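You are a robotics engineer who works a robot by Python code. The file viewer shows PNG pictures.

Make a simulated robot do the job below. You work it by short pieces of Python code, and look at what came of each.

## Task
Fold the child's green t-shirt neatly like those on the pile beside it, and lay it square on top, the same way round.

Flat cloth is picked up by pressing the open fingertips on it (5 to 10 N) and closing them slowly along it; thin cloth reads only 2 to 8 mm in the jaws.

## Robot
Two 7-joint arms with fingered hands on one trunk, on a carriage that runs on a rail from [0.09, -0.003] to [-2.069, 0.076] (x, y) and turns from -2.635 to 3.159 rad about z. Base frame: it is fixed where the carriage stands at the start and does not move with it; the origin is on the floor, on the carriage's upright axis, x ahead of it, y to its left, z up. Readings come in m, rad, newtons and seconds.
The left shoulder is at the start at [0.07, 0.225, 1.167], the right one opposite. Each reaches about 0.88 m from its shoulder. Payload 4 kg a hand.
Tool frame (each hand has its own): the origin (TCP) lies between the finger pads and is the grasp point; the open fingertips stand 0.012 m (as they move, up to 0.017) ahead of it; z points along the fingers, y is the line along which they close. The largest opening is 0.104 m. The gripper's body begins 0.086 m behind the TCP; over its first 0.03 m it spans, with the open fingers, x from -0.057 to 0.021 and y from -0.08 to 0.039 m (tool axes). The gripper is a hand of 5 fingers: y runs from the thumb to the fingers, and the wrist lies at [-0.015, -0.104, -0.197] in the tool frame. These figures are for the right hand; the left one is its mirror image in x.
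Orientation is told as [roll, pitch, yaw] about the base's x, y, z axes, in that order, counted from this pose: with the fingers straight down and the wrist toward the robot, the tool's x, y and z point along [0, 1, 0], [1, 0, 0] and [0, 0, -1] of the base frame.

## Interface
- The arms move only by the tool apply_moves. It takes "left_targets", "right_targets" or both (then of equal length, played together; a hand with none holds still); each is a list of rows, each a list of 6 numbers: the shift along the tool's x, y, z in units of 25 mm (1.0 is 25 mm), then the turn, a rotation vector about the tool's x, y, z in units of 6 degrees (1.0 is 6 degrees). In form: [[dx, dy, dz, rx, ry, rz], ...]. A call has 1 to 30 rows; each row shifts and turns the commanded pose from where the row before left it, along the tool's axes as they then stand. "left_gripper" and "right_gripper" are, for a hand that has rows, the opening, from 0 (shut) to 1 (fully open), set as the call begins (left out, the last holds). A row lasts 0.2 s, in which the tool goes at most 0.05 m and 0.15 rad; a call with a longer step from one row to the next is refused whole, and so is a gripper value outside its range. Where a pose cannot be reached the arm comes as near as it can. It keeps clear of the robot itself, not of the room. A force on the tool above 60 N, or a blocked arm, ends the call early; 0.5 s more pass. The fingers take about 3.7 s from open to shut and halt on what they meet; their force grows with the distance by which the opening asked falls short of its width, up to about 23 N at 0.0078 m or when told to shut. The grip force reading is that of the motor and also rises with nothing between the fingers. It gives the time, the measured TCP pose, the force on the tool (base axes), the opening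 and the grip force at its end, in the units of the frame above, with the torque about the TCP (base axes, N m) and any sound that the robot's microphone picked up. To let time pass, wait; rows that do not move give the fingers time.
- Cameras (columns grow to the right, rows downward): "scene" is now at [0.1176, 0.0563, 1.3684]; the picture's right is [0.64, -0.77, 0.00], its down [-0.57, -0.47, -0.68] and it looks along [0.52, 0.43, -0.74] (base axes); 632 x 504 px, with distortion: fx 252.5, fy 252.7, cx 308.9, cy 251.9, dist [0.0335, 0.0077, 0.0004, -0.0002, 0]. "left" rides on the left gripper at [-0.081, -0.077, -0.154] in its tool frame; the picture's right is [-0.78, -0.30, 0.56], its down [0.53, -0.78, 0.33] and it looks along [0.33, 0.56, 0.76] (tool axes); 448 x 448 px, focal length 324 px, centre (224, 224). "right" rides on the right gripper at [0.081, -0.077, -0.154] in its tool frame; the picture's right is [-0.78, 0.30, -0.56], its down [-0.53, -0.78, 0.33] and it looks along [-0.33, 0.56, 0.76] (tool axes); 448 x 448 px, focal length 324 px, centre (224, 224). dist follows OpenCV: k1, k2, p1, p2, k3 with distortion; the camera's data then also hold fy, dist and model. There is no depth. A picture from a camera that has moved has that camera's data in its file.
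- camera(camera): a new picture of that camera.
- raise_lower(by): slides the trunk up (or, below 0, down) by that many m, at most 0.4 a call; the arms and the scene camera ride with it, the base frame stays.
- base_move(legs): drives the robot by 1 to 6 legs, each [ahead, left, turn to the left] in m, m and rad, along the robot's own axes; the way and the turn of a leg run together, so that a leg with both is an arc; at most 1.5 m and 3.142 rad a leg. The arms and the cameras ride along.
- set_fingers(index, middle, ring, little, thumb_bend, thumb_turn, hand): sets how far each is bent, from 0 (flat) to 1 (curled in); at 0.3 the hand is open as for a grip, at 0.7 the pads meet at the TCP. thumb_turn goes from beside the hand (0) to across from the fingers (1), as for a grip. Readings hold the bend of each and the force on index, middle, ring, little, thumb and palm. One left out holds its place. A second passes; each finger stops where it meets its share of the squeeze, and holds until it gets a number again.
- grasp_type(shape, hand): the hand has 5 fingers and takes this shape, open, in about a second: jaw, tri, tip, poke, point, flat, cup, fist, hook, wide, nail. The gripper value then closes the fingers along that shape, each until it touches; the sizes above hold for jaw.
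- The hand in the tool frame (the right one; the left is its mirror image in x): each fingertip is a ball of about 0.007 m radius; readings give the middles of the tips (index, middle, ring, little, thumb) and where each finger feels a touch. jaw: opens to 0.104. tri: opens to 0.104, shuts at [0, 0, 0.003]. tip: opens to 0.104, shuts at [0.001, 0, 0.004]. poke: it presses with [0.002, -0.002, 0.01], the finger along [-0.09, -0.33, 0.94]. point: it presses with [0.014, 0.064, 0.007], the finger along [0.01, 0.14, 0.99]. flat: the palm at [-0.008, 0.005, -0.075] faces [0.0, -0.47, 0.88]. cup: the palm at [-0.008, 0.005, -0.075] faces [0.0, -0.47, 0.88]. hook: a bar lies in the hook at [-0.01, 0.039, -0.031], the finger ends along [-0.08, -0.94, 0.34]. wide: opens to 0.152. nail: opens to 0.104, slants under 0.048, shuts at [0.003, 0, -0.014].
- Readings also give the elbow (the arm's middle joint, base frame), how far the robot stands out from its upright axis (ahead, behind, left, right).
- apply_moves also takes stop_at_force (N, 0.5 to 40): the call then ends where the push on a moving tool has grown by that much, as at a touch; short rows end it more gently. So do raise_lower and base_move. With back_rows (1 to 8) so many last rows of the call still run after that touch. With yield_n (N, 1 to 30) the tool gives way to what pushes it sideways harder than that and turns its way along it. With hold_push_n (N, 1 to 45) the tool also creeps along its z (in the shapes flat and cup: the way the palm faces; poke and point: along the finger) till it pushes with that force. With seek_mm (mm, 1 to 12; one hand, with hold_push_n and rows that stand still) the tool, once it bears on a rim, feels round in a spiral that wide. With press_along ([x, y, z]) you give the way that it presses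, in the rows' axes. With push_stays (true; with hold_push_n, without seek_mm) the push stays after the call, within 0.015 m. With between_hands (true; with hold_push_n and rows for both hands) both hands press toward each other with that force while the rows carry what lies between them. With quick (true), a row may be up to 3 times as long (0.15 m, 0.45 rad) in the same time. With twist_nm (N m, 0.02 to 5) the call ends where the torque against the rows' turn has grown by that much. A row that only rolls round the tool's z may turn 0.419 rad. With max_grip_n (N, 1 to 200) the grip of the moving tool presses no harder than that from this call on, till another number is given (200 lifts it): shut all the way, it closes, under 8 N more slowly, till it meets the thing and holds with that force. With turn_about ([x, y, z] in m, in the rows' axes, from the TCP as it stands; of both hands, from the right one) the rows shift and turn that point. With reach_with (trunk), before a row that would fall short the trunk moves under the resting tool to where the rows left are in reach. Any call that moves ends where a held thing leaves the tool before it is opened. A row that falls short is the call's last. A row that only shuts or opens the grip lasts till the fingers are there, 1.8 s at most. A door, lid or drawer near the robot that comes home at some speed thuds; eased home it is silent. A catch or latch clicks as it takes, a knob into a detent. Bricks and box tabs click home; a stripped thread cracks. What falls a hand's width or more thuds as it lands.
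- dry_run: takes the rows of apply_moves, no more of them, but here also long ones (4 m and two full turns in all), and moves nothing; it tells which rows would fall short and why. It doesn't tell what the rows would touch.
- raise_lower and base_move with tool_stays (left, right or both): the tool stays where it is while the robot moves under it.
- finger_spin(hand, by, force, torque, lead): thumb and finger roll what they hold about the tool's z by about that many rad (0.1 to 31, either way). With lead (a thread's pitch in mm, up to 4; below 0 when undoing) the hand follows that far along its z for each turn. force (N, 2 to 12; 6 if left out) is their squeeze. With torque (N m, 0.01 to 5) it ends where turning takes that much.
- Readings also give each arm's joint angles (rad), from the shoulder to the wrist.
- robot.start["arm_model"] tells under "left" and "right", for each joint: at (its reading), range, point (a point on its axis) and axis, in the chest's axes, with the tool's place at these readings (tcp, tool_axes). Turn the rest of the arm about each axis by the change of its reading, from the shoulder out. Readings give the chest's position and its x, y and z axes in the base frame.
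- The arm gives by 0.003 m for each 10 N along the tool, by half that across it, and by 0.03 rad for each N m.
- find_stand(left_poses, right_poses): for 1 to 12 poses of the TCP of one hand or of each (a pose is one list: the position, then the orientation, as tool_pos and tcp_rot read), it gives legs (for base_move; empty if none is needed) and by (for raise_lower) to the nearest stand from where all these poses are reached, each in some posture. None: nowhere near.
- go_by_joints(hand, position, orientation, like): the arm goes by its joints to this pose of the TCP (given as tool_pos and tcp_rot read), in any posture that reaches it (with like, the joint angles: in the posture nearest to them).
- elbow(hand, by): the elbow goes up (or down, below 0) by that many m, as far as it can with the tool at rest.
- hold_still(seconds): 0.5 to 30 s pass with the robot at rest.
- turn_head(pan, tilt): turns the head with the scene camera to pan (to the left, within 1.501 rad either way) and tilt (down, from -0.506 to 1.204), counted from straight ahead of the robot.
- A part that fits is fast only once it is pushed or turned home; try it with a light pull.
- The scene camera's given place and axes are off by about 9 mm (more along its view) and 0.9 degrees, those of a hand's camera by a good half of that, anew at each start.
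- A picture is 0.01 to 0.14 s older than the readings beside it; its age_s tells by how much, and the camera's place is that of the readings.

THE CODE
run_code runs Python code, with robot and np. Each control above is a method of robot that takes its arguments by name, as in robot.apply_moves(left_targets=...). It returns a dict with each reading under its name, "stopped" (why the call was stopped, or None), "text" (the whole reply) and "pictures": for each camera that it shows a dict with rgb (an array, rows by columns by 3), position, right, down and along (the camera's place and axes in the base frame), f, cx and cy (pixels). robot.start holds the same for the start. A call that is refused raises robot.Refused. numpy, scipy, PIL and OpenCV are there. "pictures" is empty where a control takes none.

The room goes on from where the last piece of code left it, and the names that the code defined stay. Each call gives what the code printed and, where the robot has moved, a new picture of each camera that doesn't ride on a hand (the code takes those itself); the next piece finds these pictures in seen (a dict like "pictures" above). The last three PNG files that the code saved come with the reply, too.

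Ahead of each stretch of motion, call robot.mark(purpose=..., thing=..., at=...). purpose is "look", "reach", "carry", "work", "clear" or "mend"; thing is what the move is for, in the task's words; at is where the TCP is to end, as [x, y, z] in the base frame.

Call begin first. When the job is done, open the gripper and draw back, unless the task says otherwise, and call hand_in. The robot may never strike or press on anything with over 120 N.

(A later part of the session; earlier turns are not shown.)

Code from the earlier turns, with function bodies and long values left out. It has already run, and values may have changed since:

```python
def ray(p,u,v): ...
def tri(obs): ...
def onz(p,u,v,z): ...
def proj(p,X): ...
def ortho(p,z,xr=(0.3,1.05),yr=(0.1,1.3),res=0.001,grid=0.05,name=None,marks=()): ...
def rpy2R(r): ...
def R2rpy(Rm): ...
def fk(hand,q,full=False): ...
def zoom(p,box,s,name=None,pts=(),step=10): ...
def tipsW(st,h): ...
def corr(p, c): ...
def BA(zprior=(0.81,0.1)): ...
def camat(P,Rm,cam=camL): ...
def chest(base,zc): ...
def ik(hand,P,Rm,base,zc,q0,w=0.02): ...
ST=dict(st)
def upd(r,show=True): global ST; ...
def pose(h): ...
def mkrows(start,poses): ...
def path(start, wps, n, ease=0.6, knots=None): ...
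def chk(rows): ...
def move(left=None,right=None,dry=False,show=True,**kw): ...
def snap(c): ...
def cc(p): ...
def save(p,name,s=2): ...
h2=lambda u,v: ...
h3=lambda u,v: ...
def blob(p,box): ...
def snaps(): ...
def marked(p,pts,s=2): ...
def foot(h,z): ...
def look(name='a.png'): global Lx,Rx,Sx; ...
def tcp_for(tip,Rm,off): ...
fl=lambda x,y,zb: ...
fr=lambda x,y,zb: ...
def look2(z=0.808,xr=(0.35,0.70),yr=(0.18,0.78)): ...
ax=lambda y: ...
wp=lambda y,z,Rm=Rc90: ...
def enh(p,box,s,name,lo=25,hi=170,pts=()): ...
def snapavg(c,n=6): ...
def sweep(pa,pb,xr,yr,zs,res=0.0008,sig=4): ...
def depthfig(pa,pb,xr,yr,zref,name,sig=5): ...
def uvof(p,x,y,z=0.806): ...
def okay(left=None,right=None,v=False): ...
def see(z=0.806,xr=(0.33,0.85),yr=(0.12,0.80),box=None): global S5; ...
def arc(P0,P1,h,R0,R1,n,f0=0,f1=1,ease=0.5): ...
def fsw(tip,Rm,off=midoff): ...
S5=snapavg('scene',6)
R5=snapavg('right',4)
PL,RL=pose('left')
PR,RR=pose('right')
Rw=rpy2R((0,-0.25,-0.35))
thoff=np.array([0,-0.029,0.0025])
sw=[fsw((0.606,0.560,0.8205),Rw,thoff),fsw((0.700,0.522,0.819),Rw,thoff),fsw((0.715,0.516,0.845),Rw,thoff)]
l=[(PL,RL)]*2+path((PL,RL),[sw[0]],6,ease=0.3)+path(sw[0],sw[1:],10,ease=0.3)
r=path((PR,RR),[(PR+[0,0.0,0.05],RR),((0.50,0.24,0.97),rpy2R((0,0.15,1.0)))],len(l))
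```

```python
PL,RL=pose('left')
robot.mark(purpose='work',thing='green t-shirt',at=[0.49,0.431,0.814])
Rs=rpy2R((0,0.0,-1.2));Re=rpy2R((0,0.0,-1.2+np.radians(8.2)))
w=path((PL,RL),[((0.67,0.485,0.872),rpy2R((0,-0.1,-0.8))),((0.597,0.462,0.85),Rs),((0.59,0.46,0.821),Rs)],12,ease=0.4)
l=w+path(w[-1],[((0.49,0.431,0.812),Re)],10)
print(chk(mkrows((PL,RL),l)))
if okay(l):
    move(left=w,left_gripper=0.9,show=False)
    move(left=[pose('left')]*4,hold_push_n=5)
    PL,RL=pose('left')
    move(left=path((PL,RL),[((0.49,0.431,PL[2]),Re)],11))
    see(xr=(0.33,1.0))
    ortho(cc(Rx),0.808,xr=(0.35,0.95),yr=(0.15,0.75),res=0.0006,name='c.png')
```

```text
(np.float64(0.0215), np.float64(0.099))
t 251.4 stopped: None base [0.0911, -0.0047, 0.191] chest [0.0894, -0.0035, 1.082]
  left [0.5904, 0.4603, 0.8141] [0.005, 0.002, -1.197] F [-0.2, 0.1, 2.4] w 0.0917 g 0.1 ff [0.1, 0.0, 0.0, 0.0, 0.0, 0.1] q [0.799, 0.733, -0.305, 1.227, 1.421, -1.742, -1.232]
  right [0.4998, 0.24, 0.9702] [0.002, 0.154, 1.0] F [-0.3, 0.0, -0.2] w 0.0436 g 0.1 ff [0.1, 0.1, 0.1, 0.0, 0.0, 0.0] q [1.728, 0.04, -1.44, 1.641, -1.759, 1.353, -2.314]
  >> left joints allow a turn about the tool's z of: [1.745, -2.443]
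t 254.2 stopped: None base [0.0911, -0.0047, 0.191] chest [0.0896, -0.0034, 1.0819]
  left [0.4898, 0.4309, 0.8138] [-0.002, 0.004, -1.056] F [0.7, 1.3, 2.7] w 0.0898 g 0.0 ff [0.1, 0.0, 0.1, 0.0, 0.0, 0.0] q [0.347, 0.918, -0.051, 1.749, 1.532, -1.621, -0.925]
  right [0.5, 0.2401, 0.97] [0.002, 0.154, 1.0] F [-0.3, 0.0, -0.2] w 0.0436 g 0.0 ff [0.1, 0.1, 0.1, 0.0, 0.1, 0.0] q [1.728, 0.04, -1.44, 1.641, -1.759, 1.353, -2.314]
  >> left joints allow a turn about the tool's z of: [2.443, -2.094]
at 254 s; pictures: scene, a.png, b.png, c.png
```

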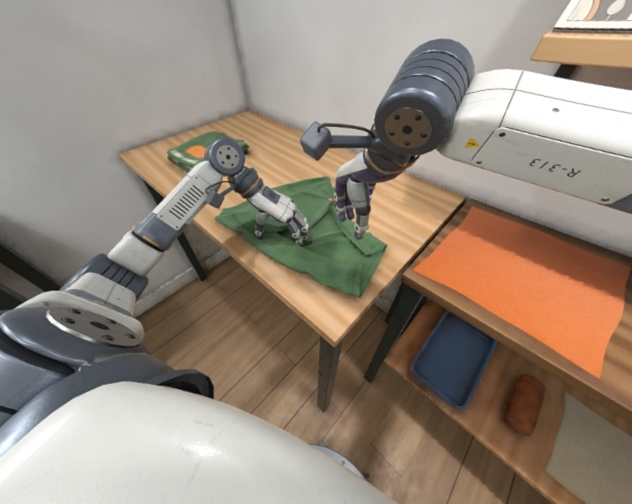

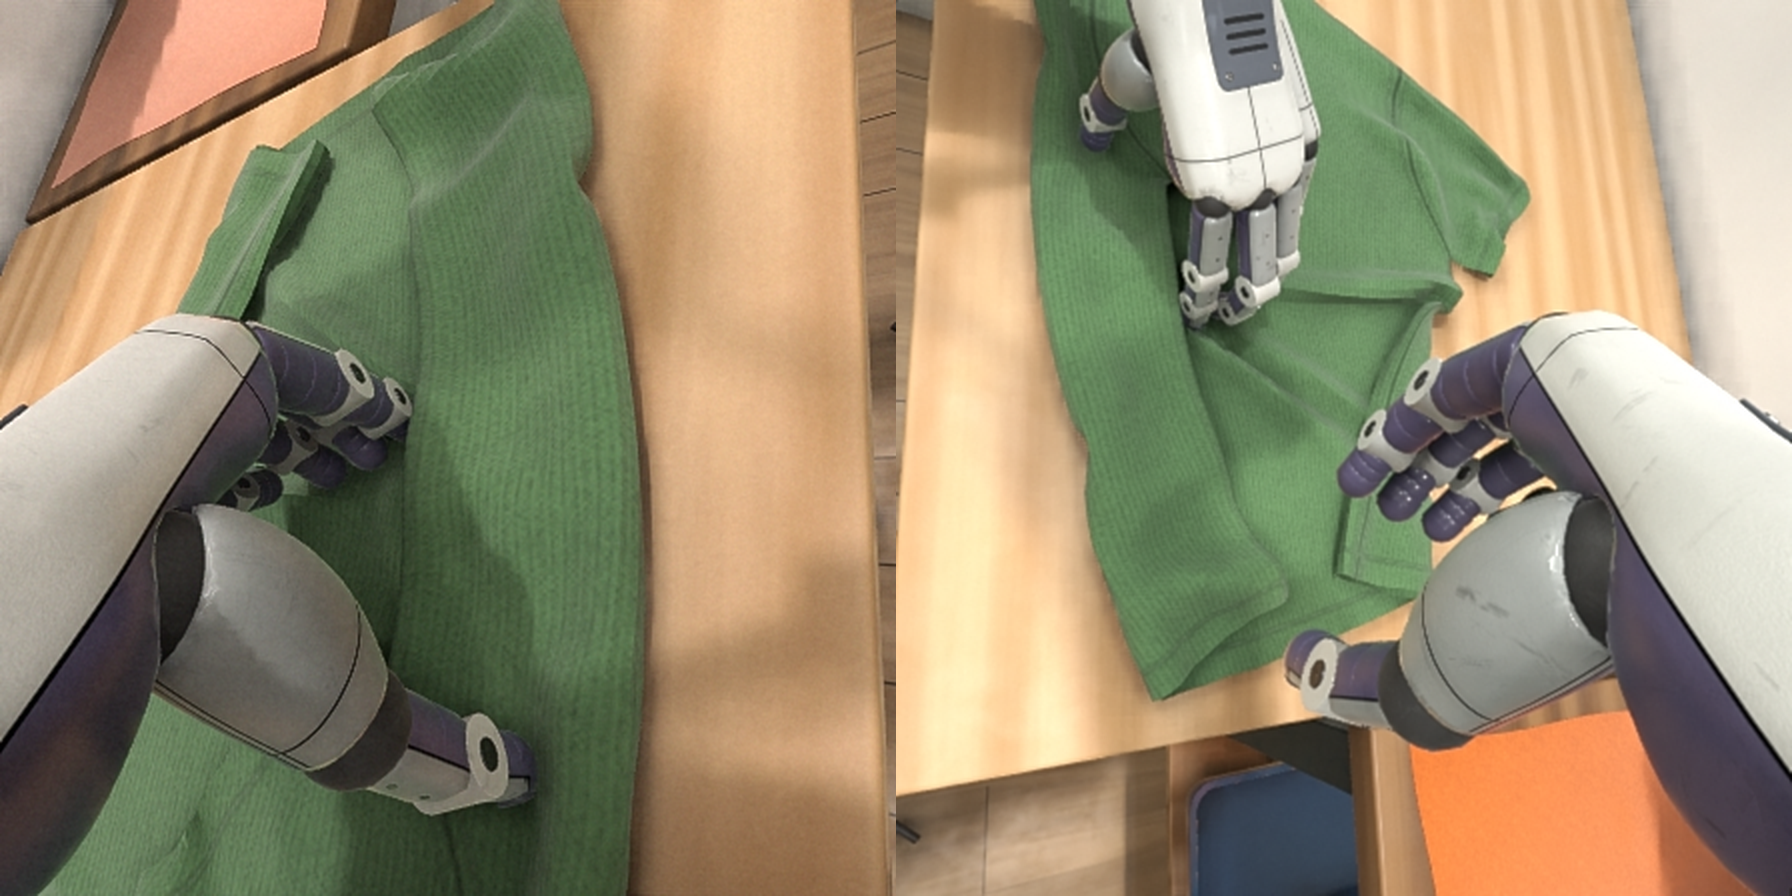

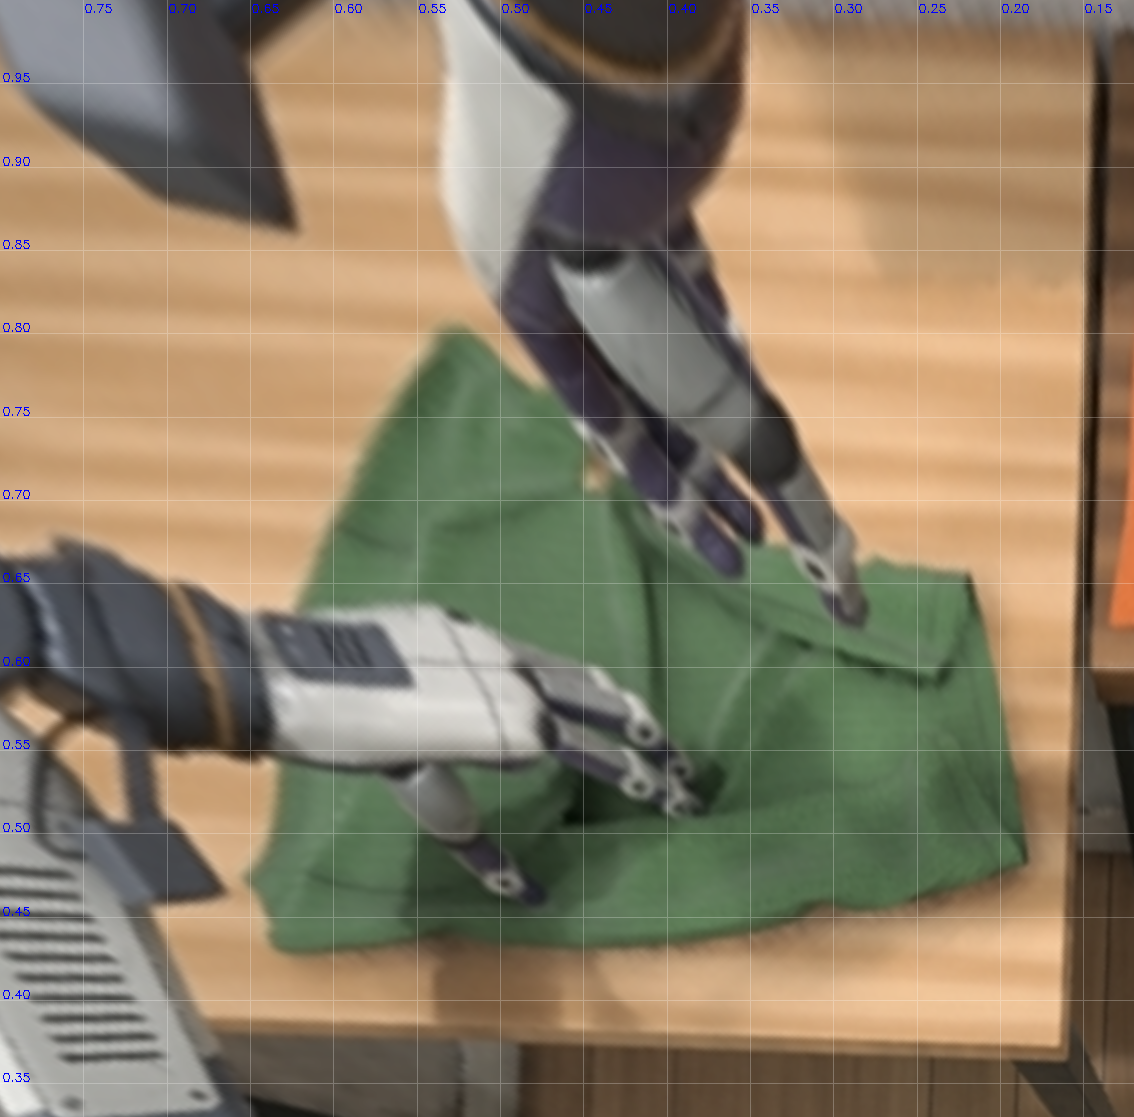

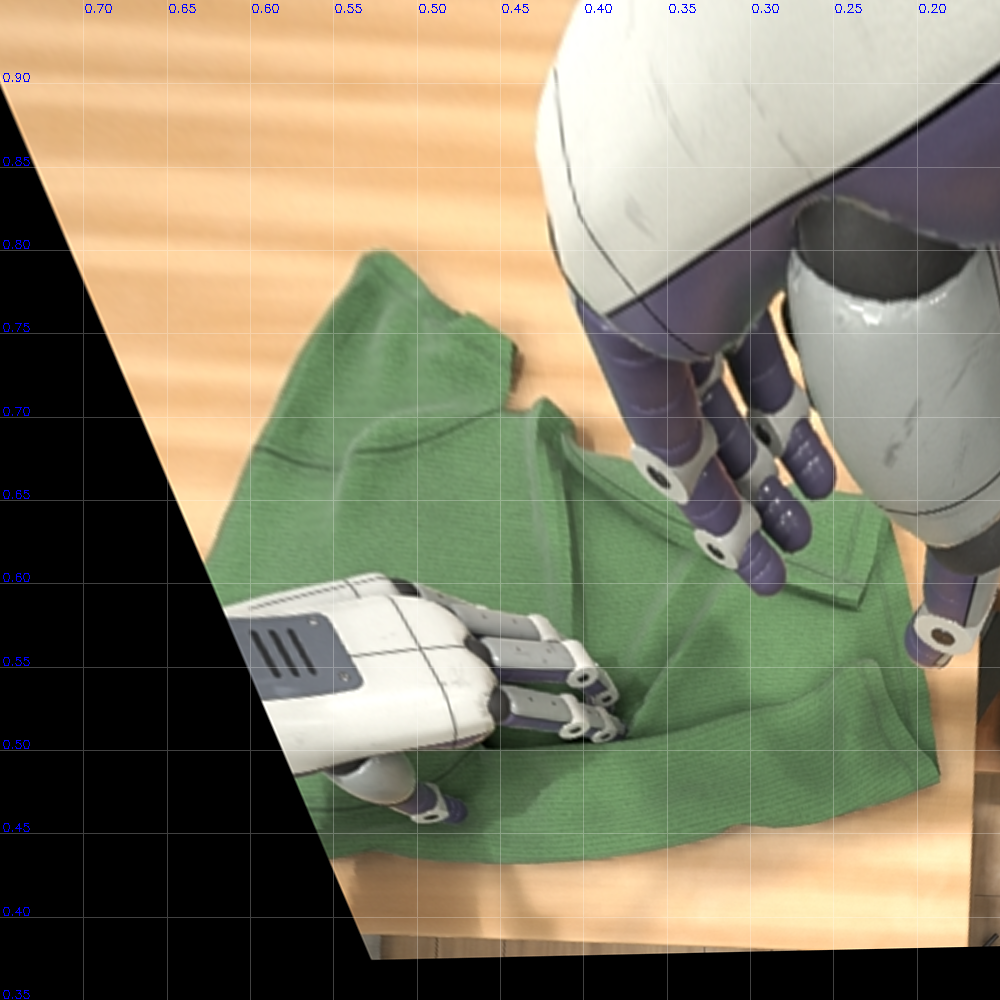

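```python
PR,RR=pose('right')
robot.mark(purpose='mend',thing='green t-shirt, hem',at=[0.54,0.232,0.814])
Rs=rpy2R((0,-0.015,1.25));Re=rpy2R((0,-0.015,1.25-0.22))
w=path((PR,RR),[((0.562,0.252,0.87),rpy2R((0,0.03,1.2))),((0.574,0.255,0.820),Rs)],9)
r=w+path(w[-1],[((0.538,0.232,0.812),Re)],7)
if okay(right=r):
    move(right=w,right_gripper=0.6,show=False)
    move(right=[pose('right')]*4,hold_push_n=5)
    PR,RR=pose('right')
    move(right=path((PR,RR),[((0.538,0.232,PR[2]),Re)],8))
    see(xr=(0.33,1.0))
    ortho(cc(Rx),0.808,xr=(0.35,0.95),yr=(0.15,0.75),res=0.0006,name='c.png')
```

```text
t 258.2 stopped: None base [0.0911, -0.0047, 0.191] chest [0.0892, -0.0036, 1.082]
  left [0.4894, 0.4308, 0.8141] [-0.002, 0.004, -1.056] F [0.5, 1.1, 3.2] w 0.0915 g 0.1 ff [0.0, 0.1, 0.0, 0.0, 0.0, 0.1] q [0.347, 0.918, -0.051, 1.749, 1.532, -1.621, -0.925]
  right [0.574, 0.2552, 0.8135] [-0.002, -0.017, 1.248] F [-0.4, 0.0, 3.1] w 0.0614 g 0.1 ff [0.0, 0.0, 0.0, 0.0, 0.0, 0.1] q [1.415, 0.126, -1.595, 1.503, -1.977, 0.895, -2.721]
  >> right joints allow a turn about the tool's z of: [1.745, -0.175]
t 260.4 stopped: None base [0.0911, -0.0047, 0.191] chest [0.0893, -0.0035, 1.0819]
  left [0.4895, 0.4307, 0.814] [-0.002, 0.004, -1.058] F [0.5, 0.7, 3.2] w 0.0919 g 0.0 ff [0.1, 0.1, 0.0, 0.0, 0.1, 0.0] q [0.349, 0.918, -0.051, 1.749, 1.532, -1.621, -0.925]
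  right [0.538, 0.2321, 0.8134] [-0.003, -0.016, 1.03] F [0.4, 0.5, 2.3] w 0.042 g 1.0 ff [0.1, 0.1, 0.1, 0.1, 0.0, 0.1] q [1.408, 0.166, -1.614, 1.73, -2.231, 1.058, -2.274]
  >> right joints allow a turn about the tool's z of: [1.92, -0.349]
at 260 s; pictures: scene, a.png, b.png, c.png
```

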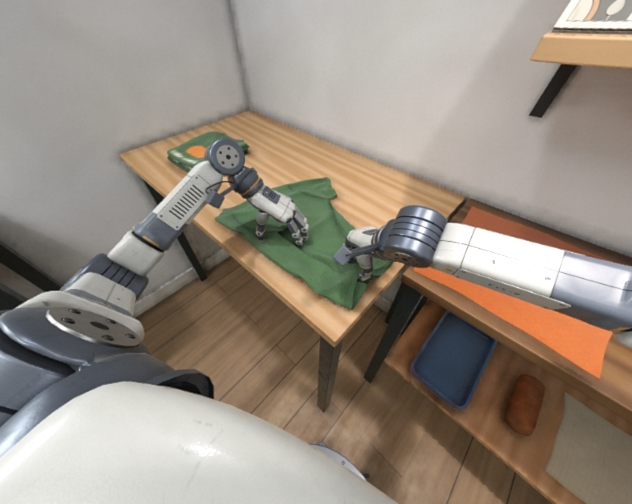

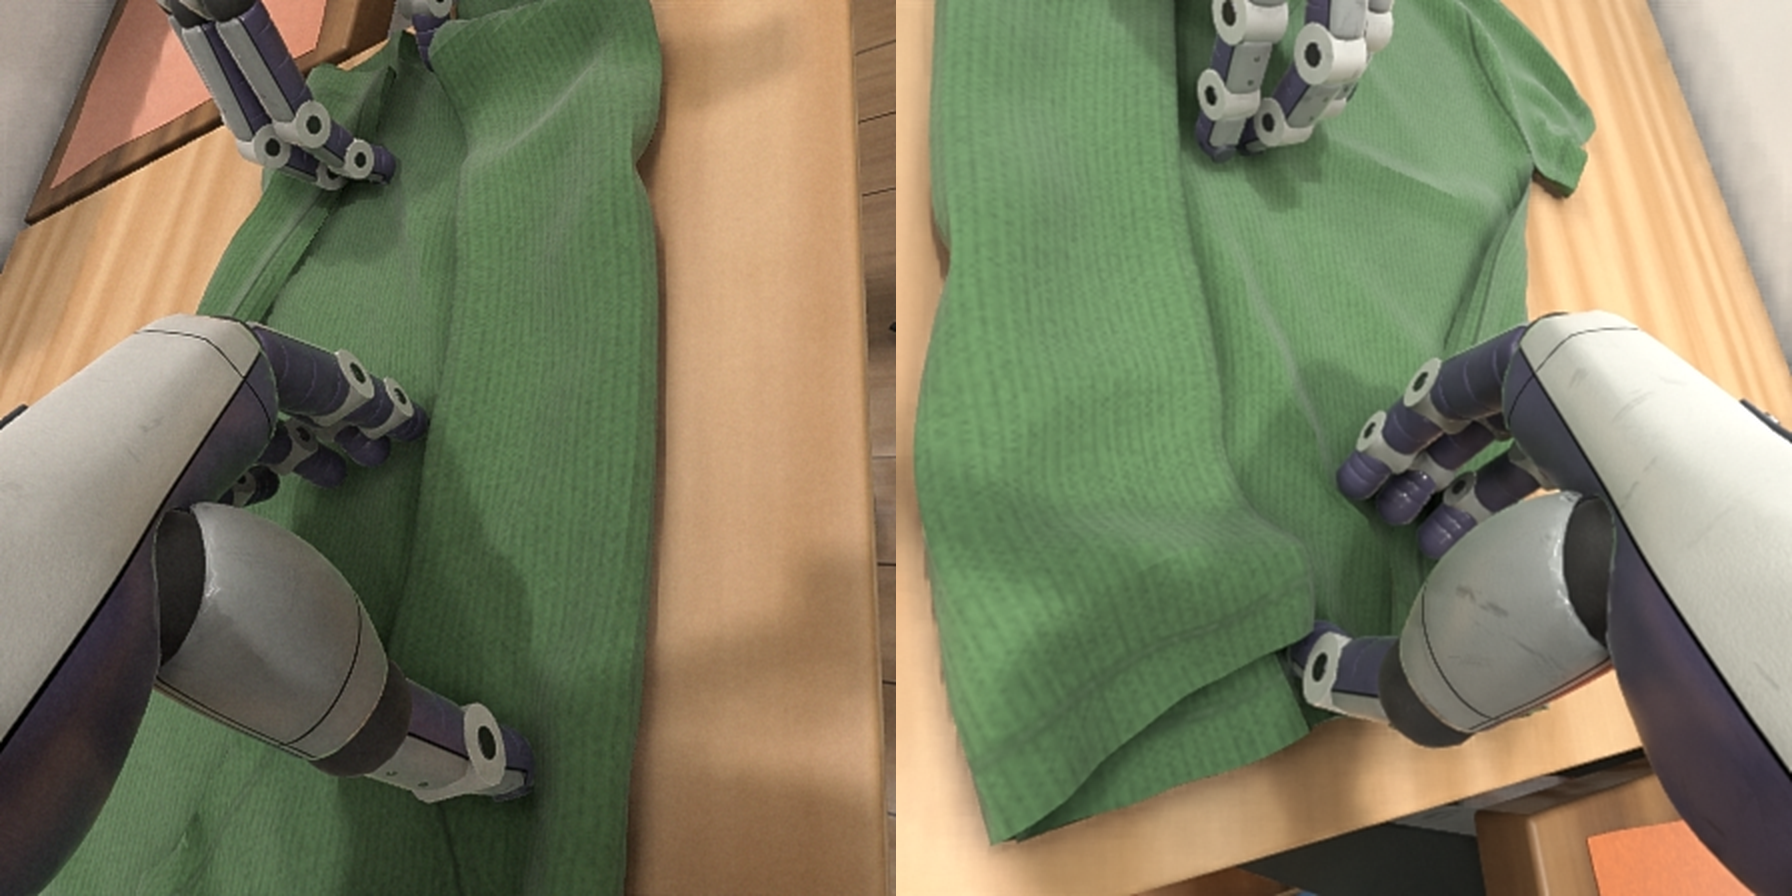

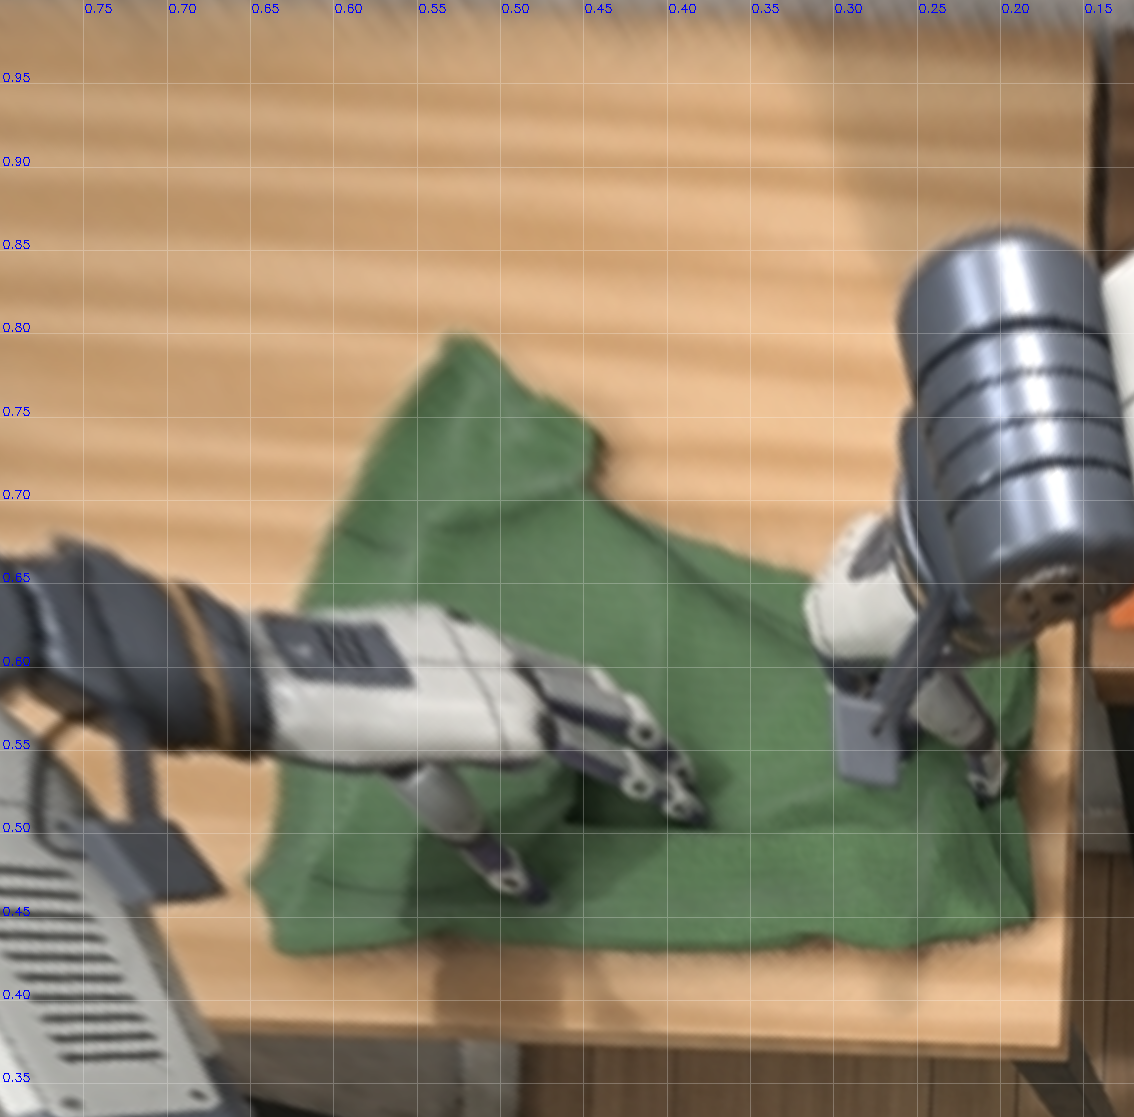

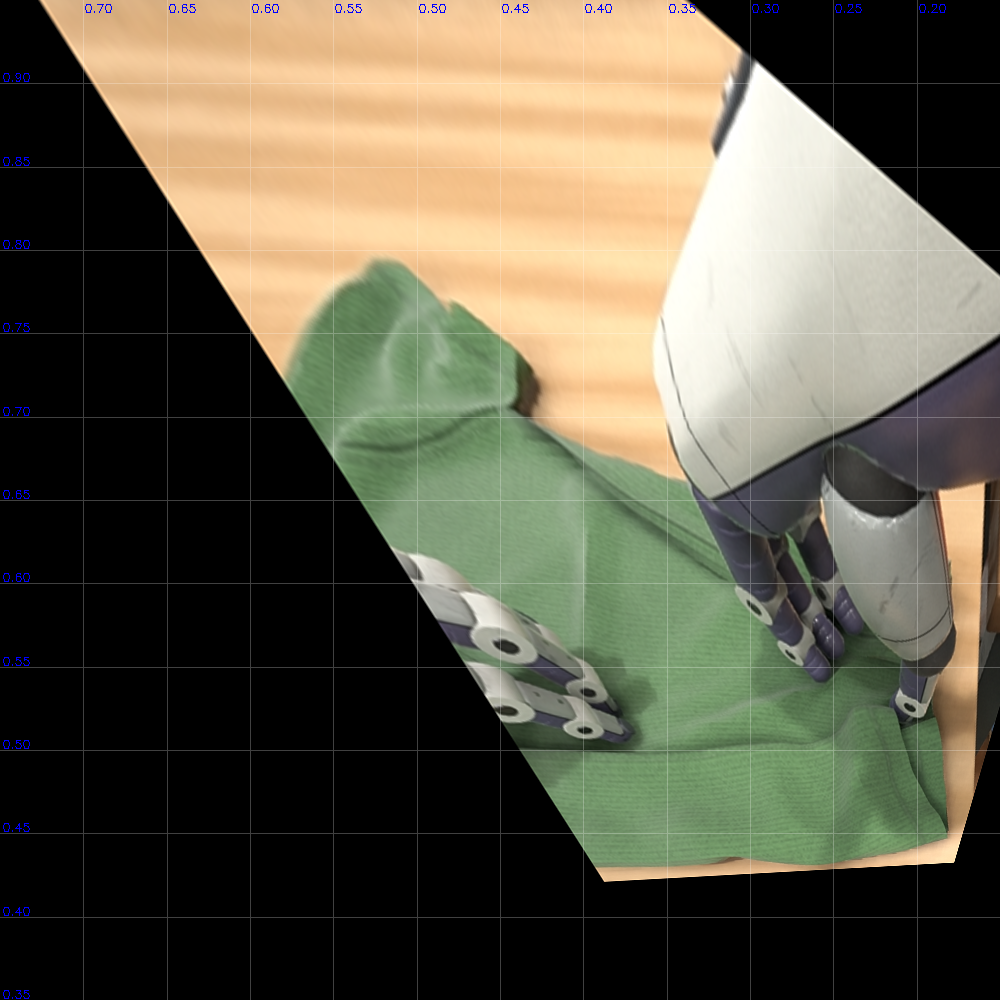

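```python
PL,RL=pose('left')
robot.mark(purpose='reach',thing='green t-shirt, far sleeve',at=[0.758,0.518,0.85])
Rs=rpy2R((0,-0.015,0.0))
l=path((PL,RL),[(PL+[0.002,0.002,0.04],RL),((0.62,0.48,0.885),rpy2R((0,0,-0.5))),((0.755,0.518,0.855),Rs)],14,ease=0.5)
print(chk(mkrows((PL,RL),l)))
if okay(l):
    move(left=l[:3],show=False)
    move(left=l[3:],left_gripper=0.38)
    see(xr=(0.33,1.0))
    ortho(cc(Lx),0.806,xr=(0.60,0.90),yr=(0.35,0.65),res=0.0004,name='c.png',marks=tipsW(ST,'left'))
```

```text
(np.float64(0.0339), np.float64(0.108))
t 264.3 stopped: None base [0.0911, -0.0047, 0.191] chest [0.0894, -0.0034, 1.0819]
  left [0.7553, 0.5178, 0.8544] [-0.003, -0.014, 0.0] F [0.3, 0.1, -0.1] w 0.0399 g 0.2 ff [0.0, 0.0, 0.1, 0.0, 0.1, 0.1] q [1.1, 0.539, -0.41, 0.89, 0.806, -1.255, -0.246]
  right [0.538, 0.2324, 0.8135] [-0.003, -0.014, 1.03] F [0.3, 0.2, 2.2] w 0.0387 g 0.2 ff [0.0, 0.0, 0.1, 0.0, 0.0, 0.1] q [1.408, 0.166, -1.614, 1.728, -2.229, 1.058, -2.274]
  >> left joints allow a turn about the tool's z of: [0.524, -1.571]
at 265 s; pictures: scene, a.png, b.png, c.png
```

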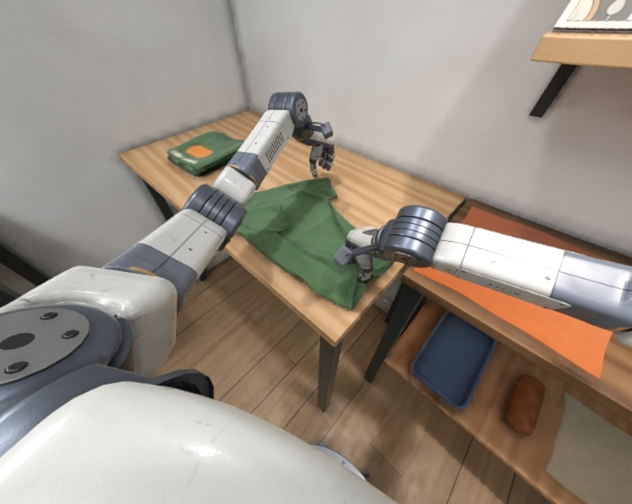

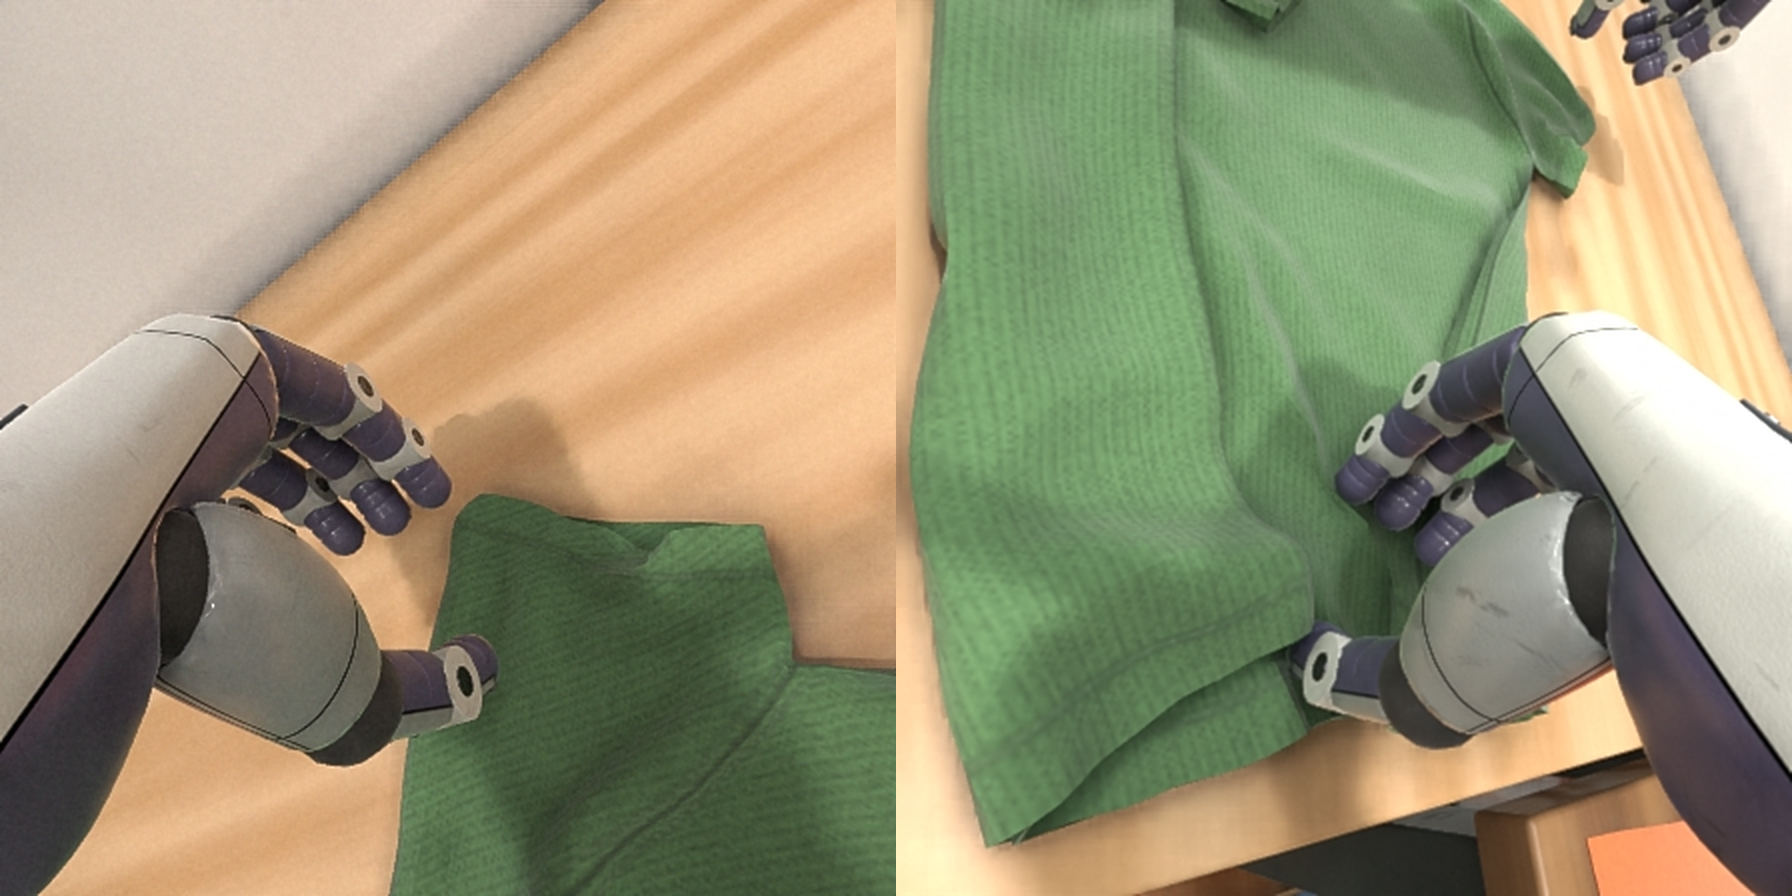

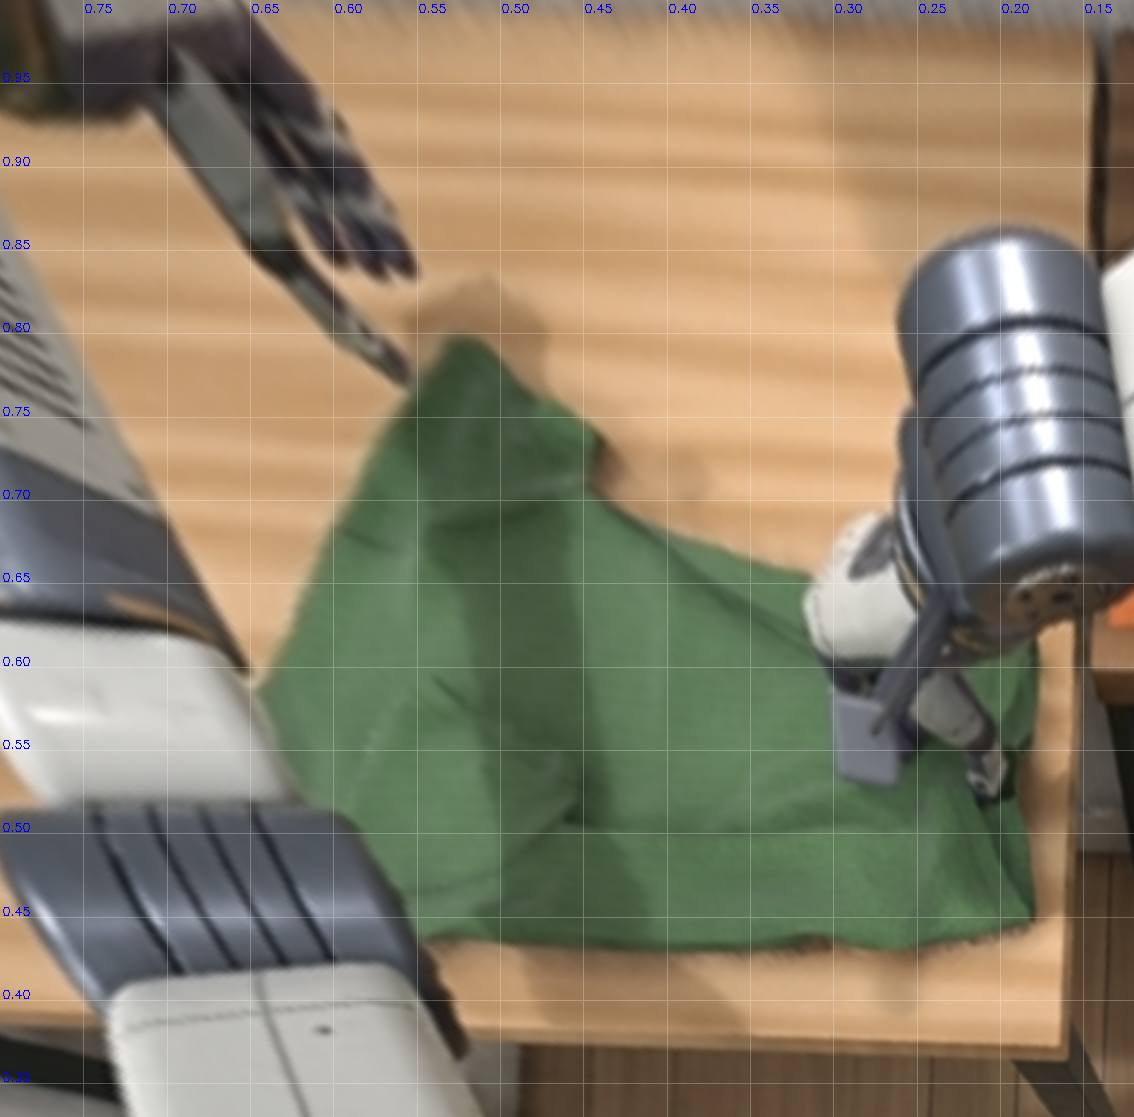

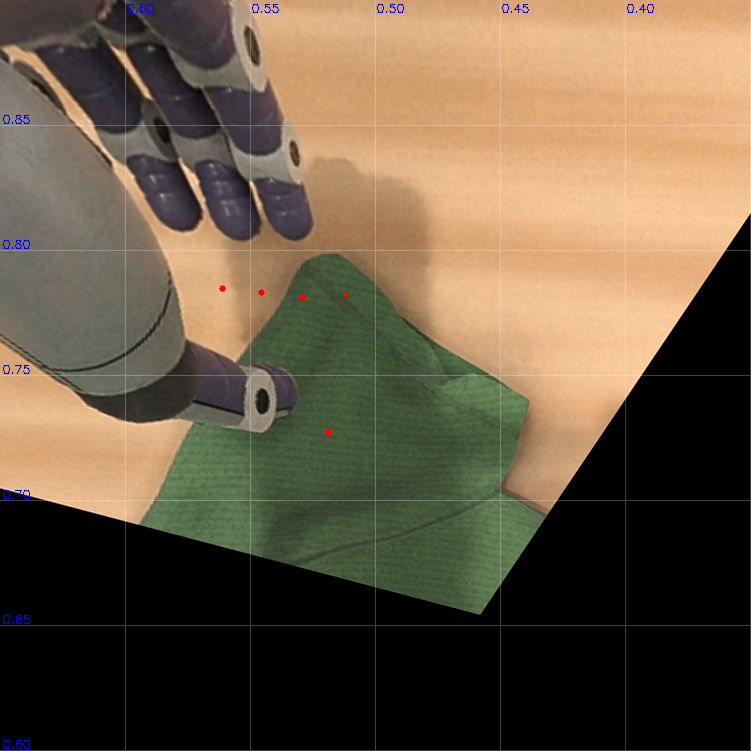

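```python
PL,RL=pose('left')
robot.mark(purpose='reach',thing='green t-shirt, far sleeve',at=[0.758,0.516,0.8135])
move(left=path((PL,RL),[((0.758,0.516,0.817),Rs)],4),show=False)
move(left=[pose('left')]*3,hold_push_n=7,show=False)
PL,RL=pose('left')
e=PL+[-0.008,0,0]
move(left=path((PL,RL),[(e,RL)],7,ease=0)+[(e,RL)]*2,left_gripper=0.0,hold_push_n=7)
see(xr=(0.33,1.0))
```

```text
t 268.9 stopped: None base [0.0911, -0.0047, 0.191] chest [0.0886, -0.0038, 1.0819]
  left [0.7508, 0.5158, 0.8142] [0.0, -0.018, -0.002] F [-0.9, -0.2, 6.2] w 0.0 g 23.2 ff [0.1, 0.1, 0.1, 0.1, 0.0, 0.0] q [1.019, 0.538, -0.4, 0.902, 0.805, -1.185, -0.258]
  right [0.5374, 0.2319, 0.8136] [-0.003, -0.016, 1.03] F [0.0, -0.1, 1.5] w 0.0387 g 1.0 ff [0.0, 0.0, 0.0, 0.0, 0.0, 0.0] q [1.408, 0.166, -1.614, 1.728, -2.231, 1.058, -2.274]
  >> left joints allow a turn about the tool's z of: [0.524, -1.571]
at 269 s; pictures: scene, a.png, b.png
```

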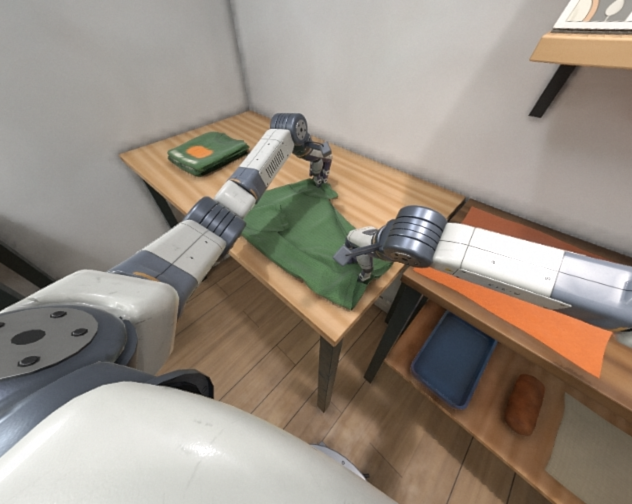

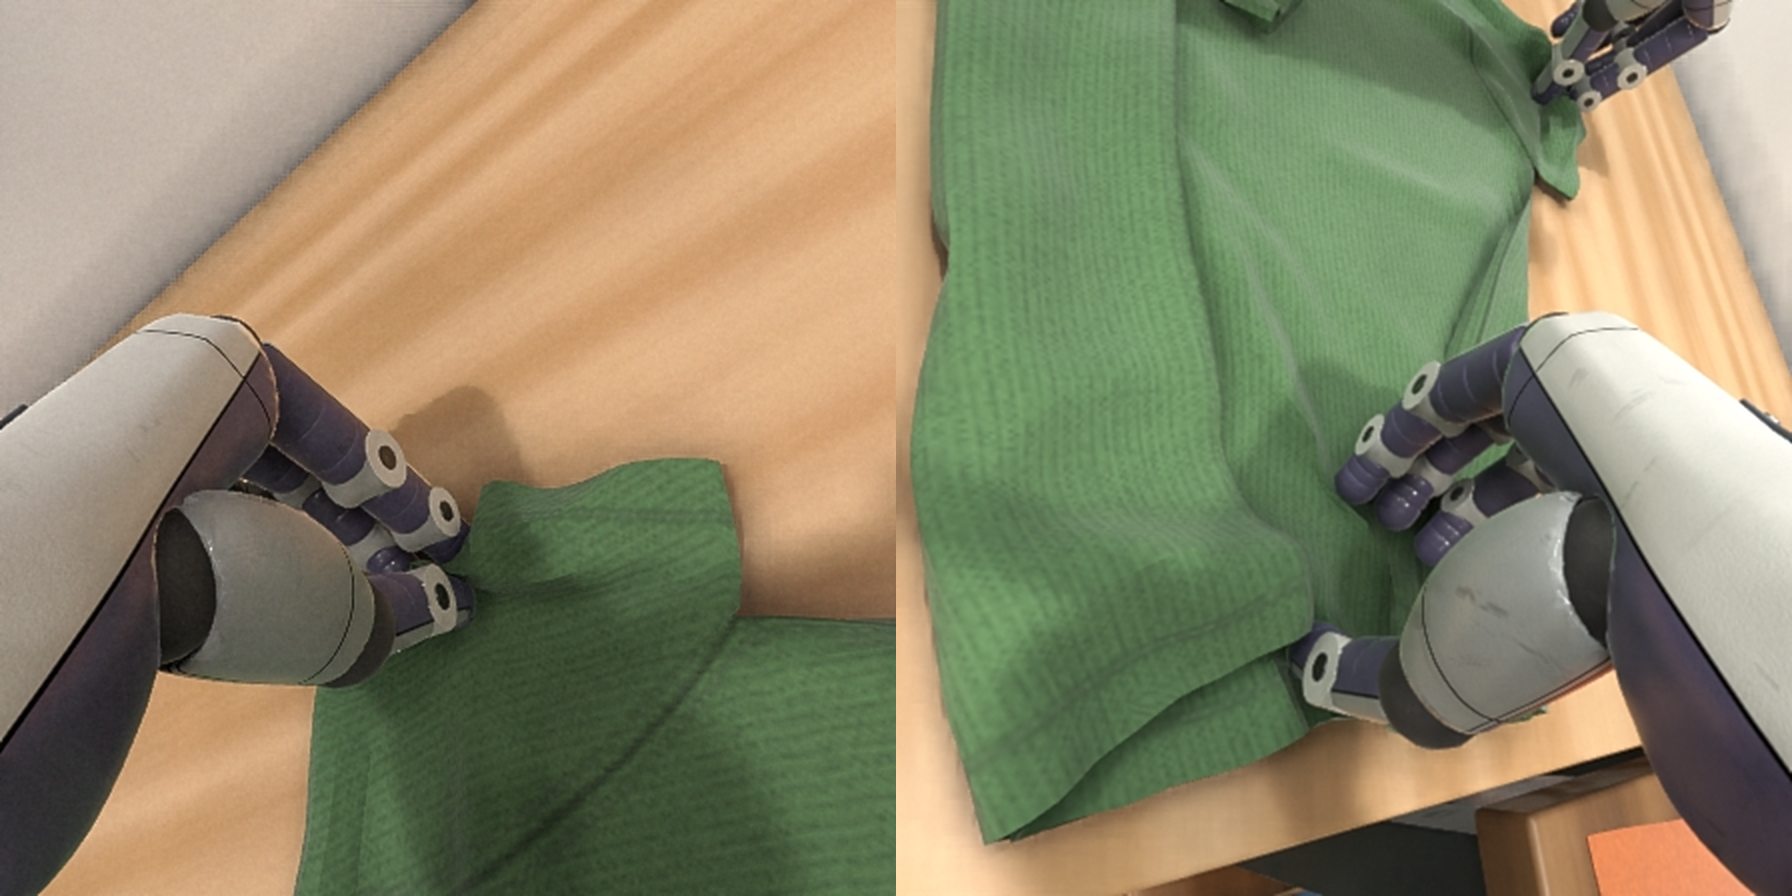

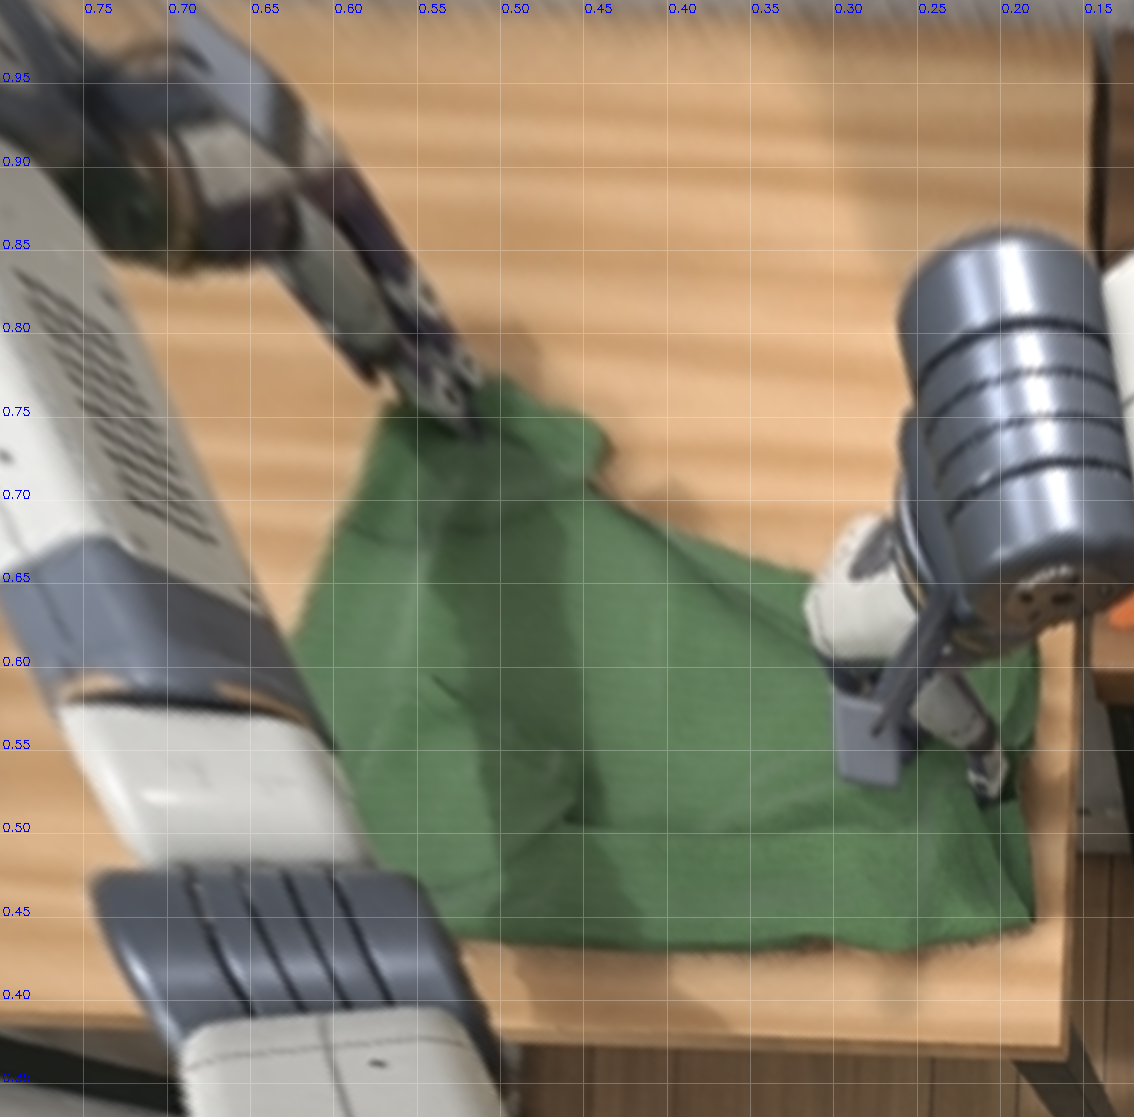

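```python
PL,RL=pose('left')
robot.mark(purpose='work',thing='green t-shirt, far side fold',at=[0.505,0.532,0.838])
LA=(PL,(0.507,0.534,0.838),0.088,RL,rpy2R((0,-0.3,0.0)))
l=arc(*LA,15,0,0.87)
l=[(p+[0,0.008*np.sin(np.pi*min(1,(i+1)/17)),0],R_) for i,(p,R_) in enumerate(l)]
if okay(l):
    move(left=l)
    see(xr=(0.33,1.0))
    ortho(cc(Lx),0.81,xr=(0.40,0.80),yr=(0.25,0.70),res=0.0005,name='c.png')
```

```text
t 272.5 stopped: None base [0.0911, -0.0047, 0.191] chest [0.0892, -0.0034, 1.0819]
  left [0.5225, 0.5359, 0.8666] [-0.004, -0.26, 0.004] F [0.3, 0.0, 0.1] w 0.0 g 23.4 ff [0.1, 0.0, 0.0, 0.0, 0.0, 0.0] q [0.031, 0.923, 0.349, 1.918, 1.093, -1.18, -0.089]
  right [0.5378, 0.2321, 0.8135] [-0.003, -0.014, 1.03] F [-0.5, -0.3, 2.2] w 0.0385 g 0.7 ff [0.0, 0.0, 0.0, 0.1, 0.0, 0.0] q [1.408, 0.166, -1.614, 1.73, -2.229, 1.058, -2.274]
  >> left joints allow a turn about the tool's z of: [3.142, -1.571]
at 273 s; pictures: scene, a.png, b.png, c.png
```

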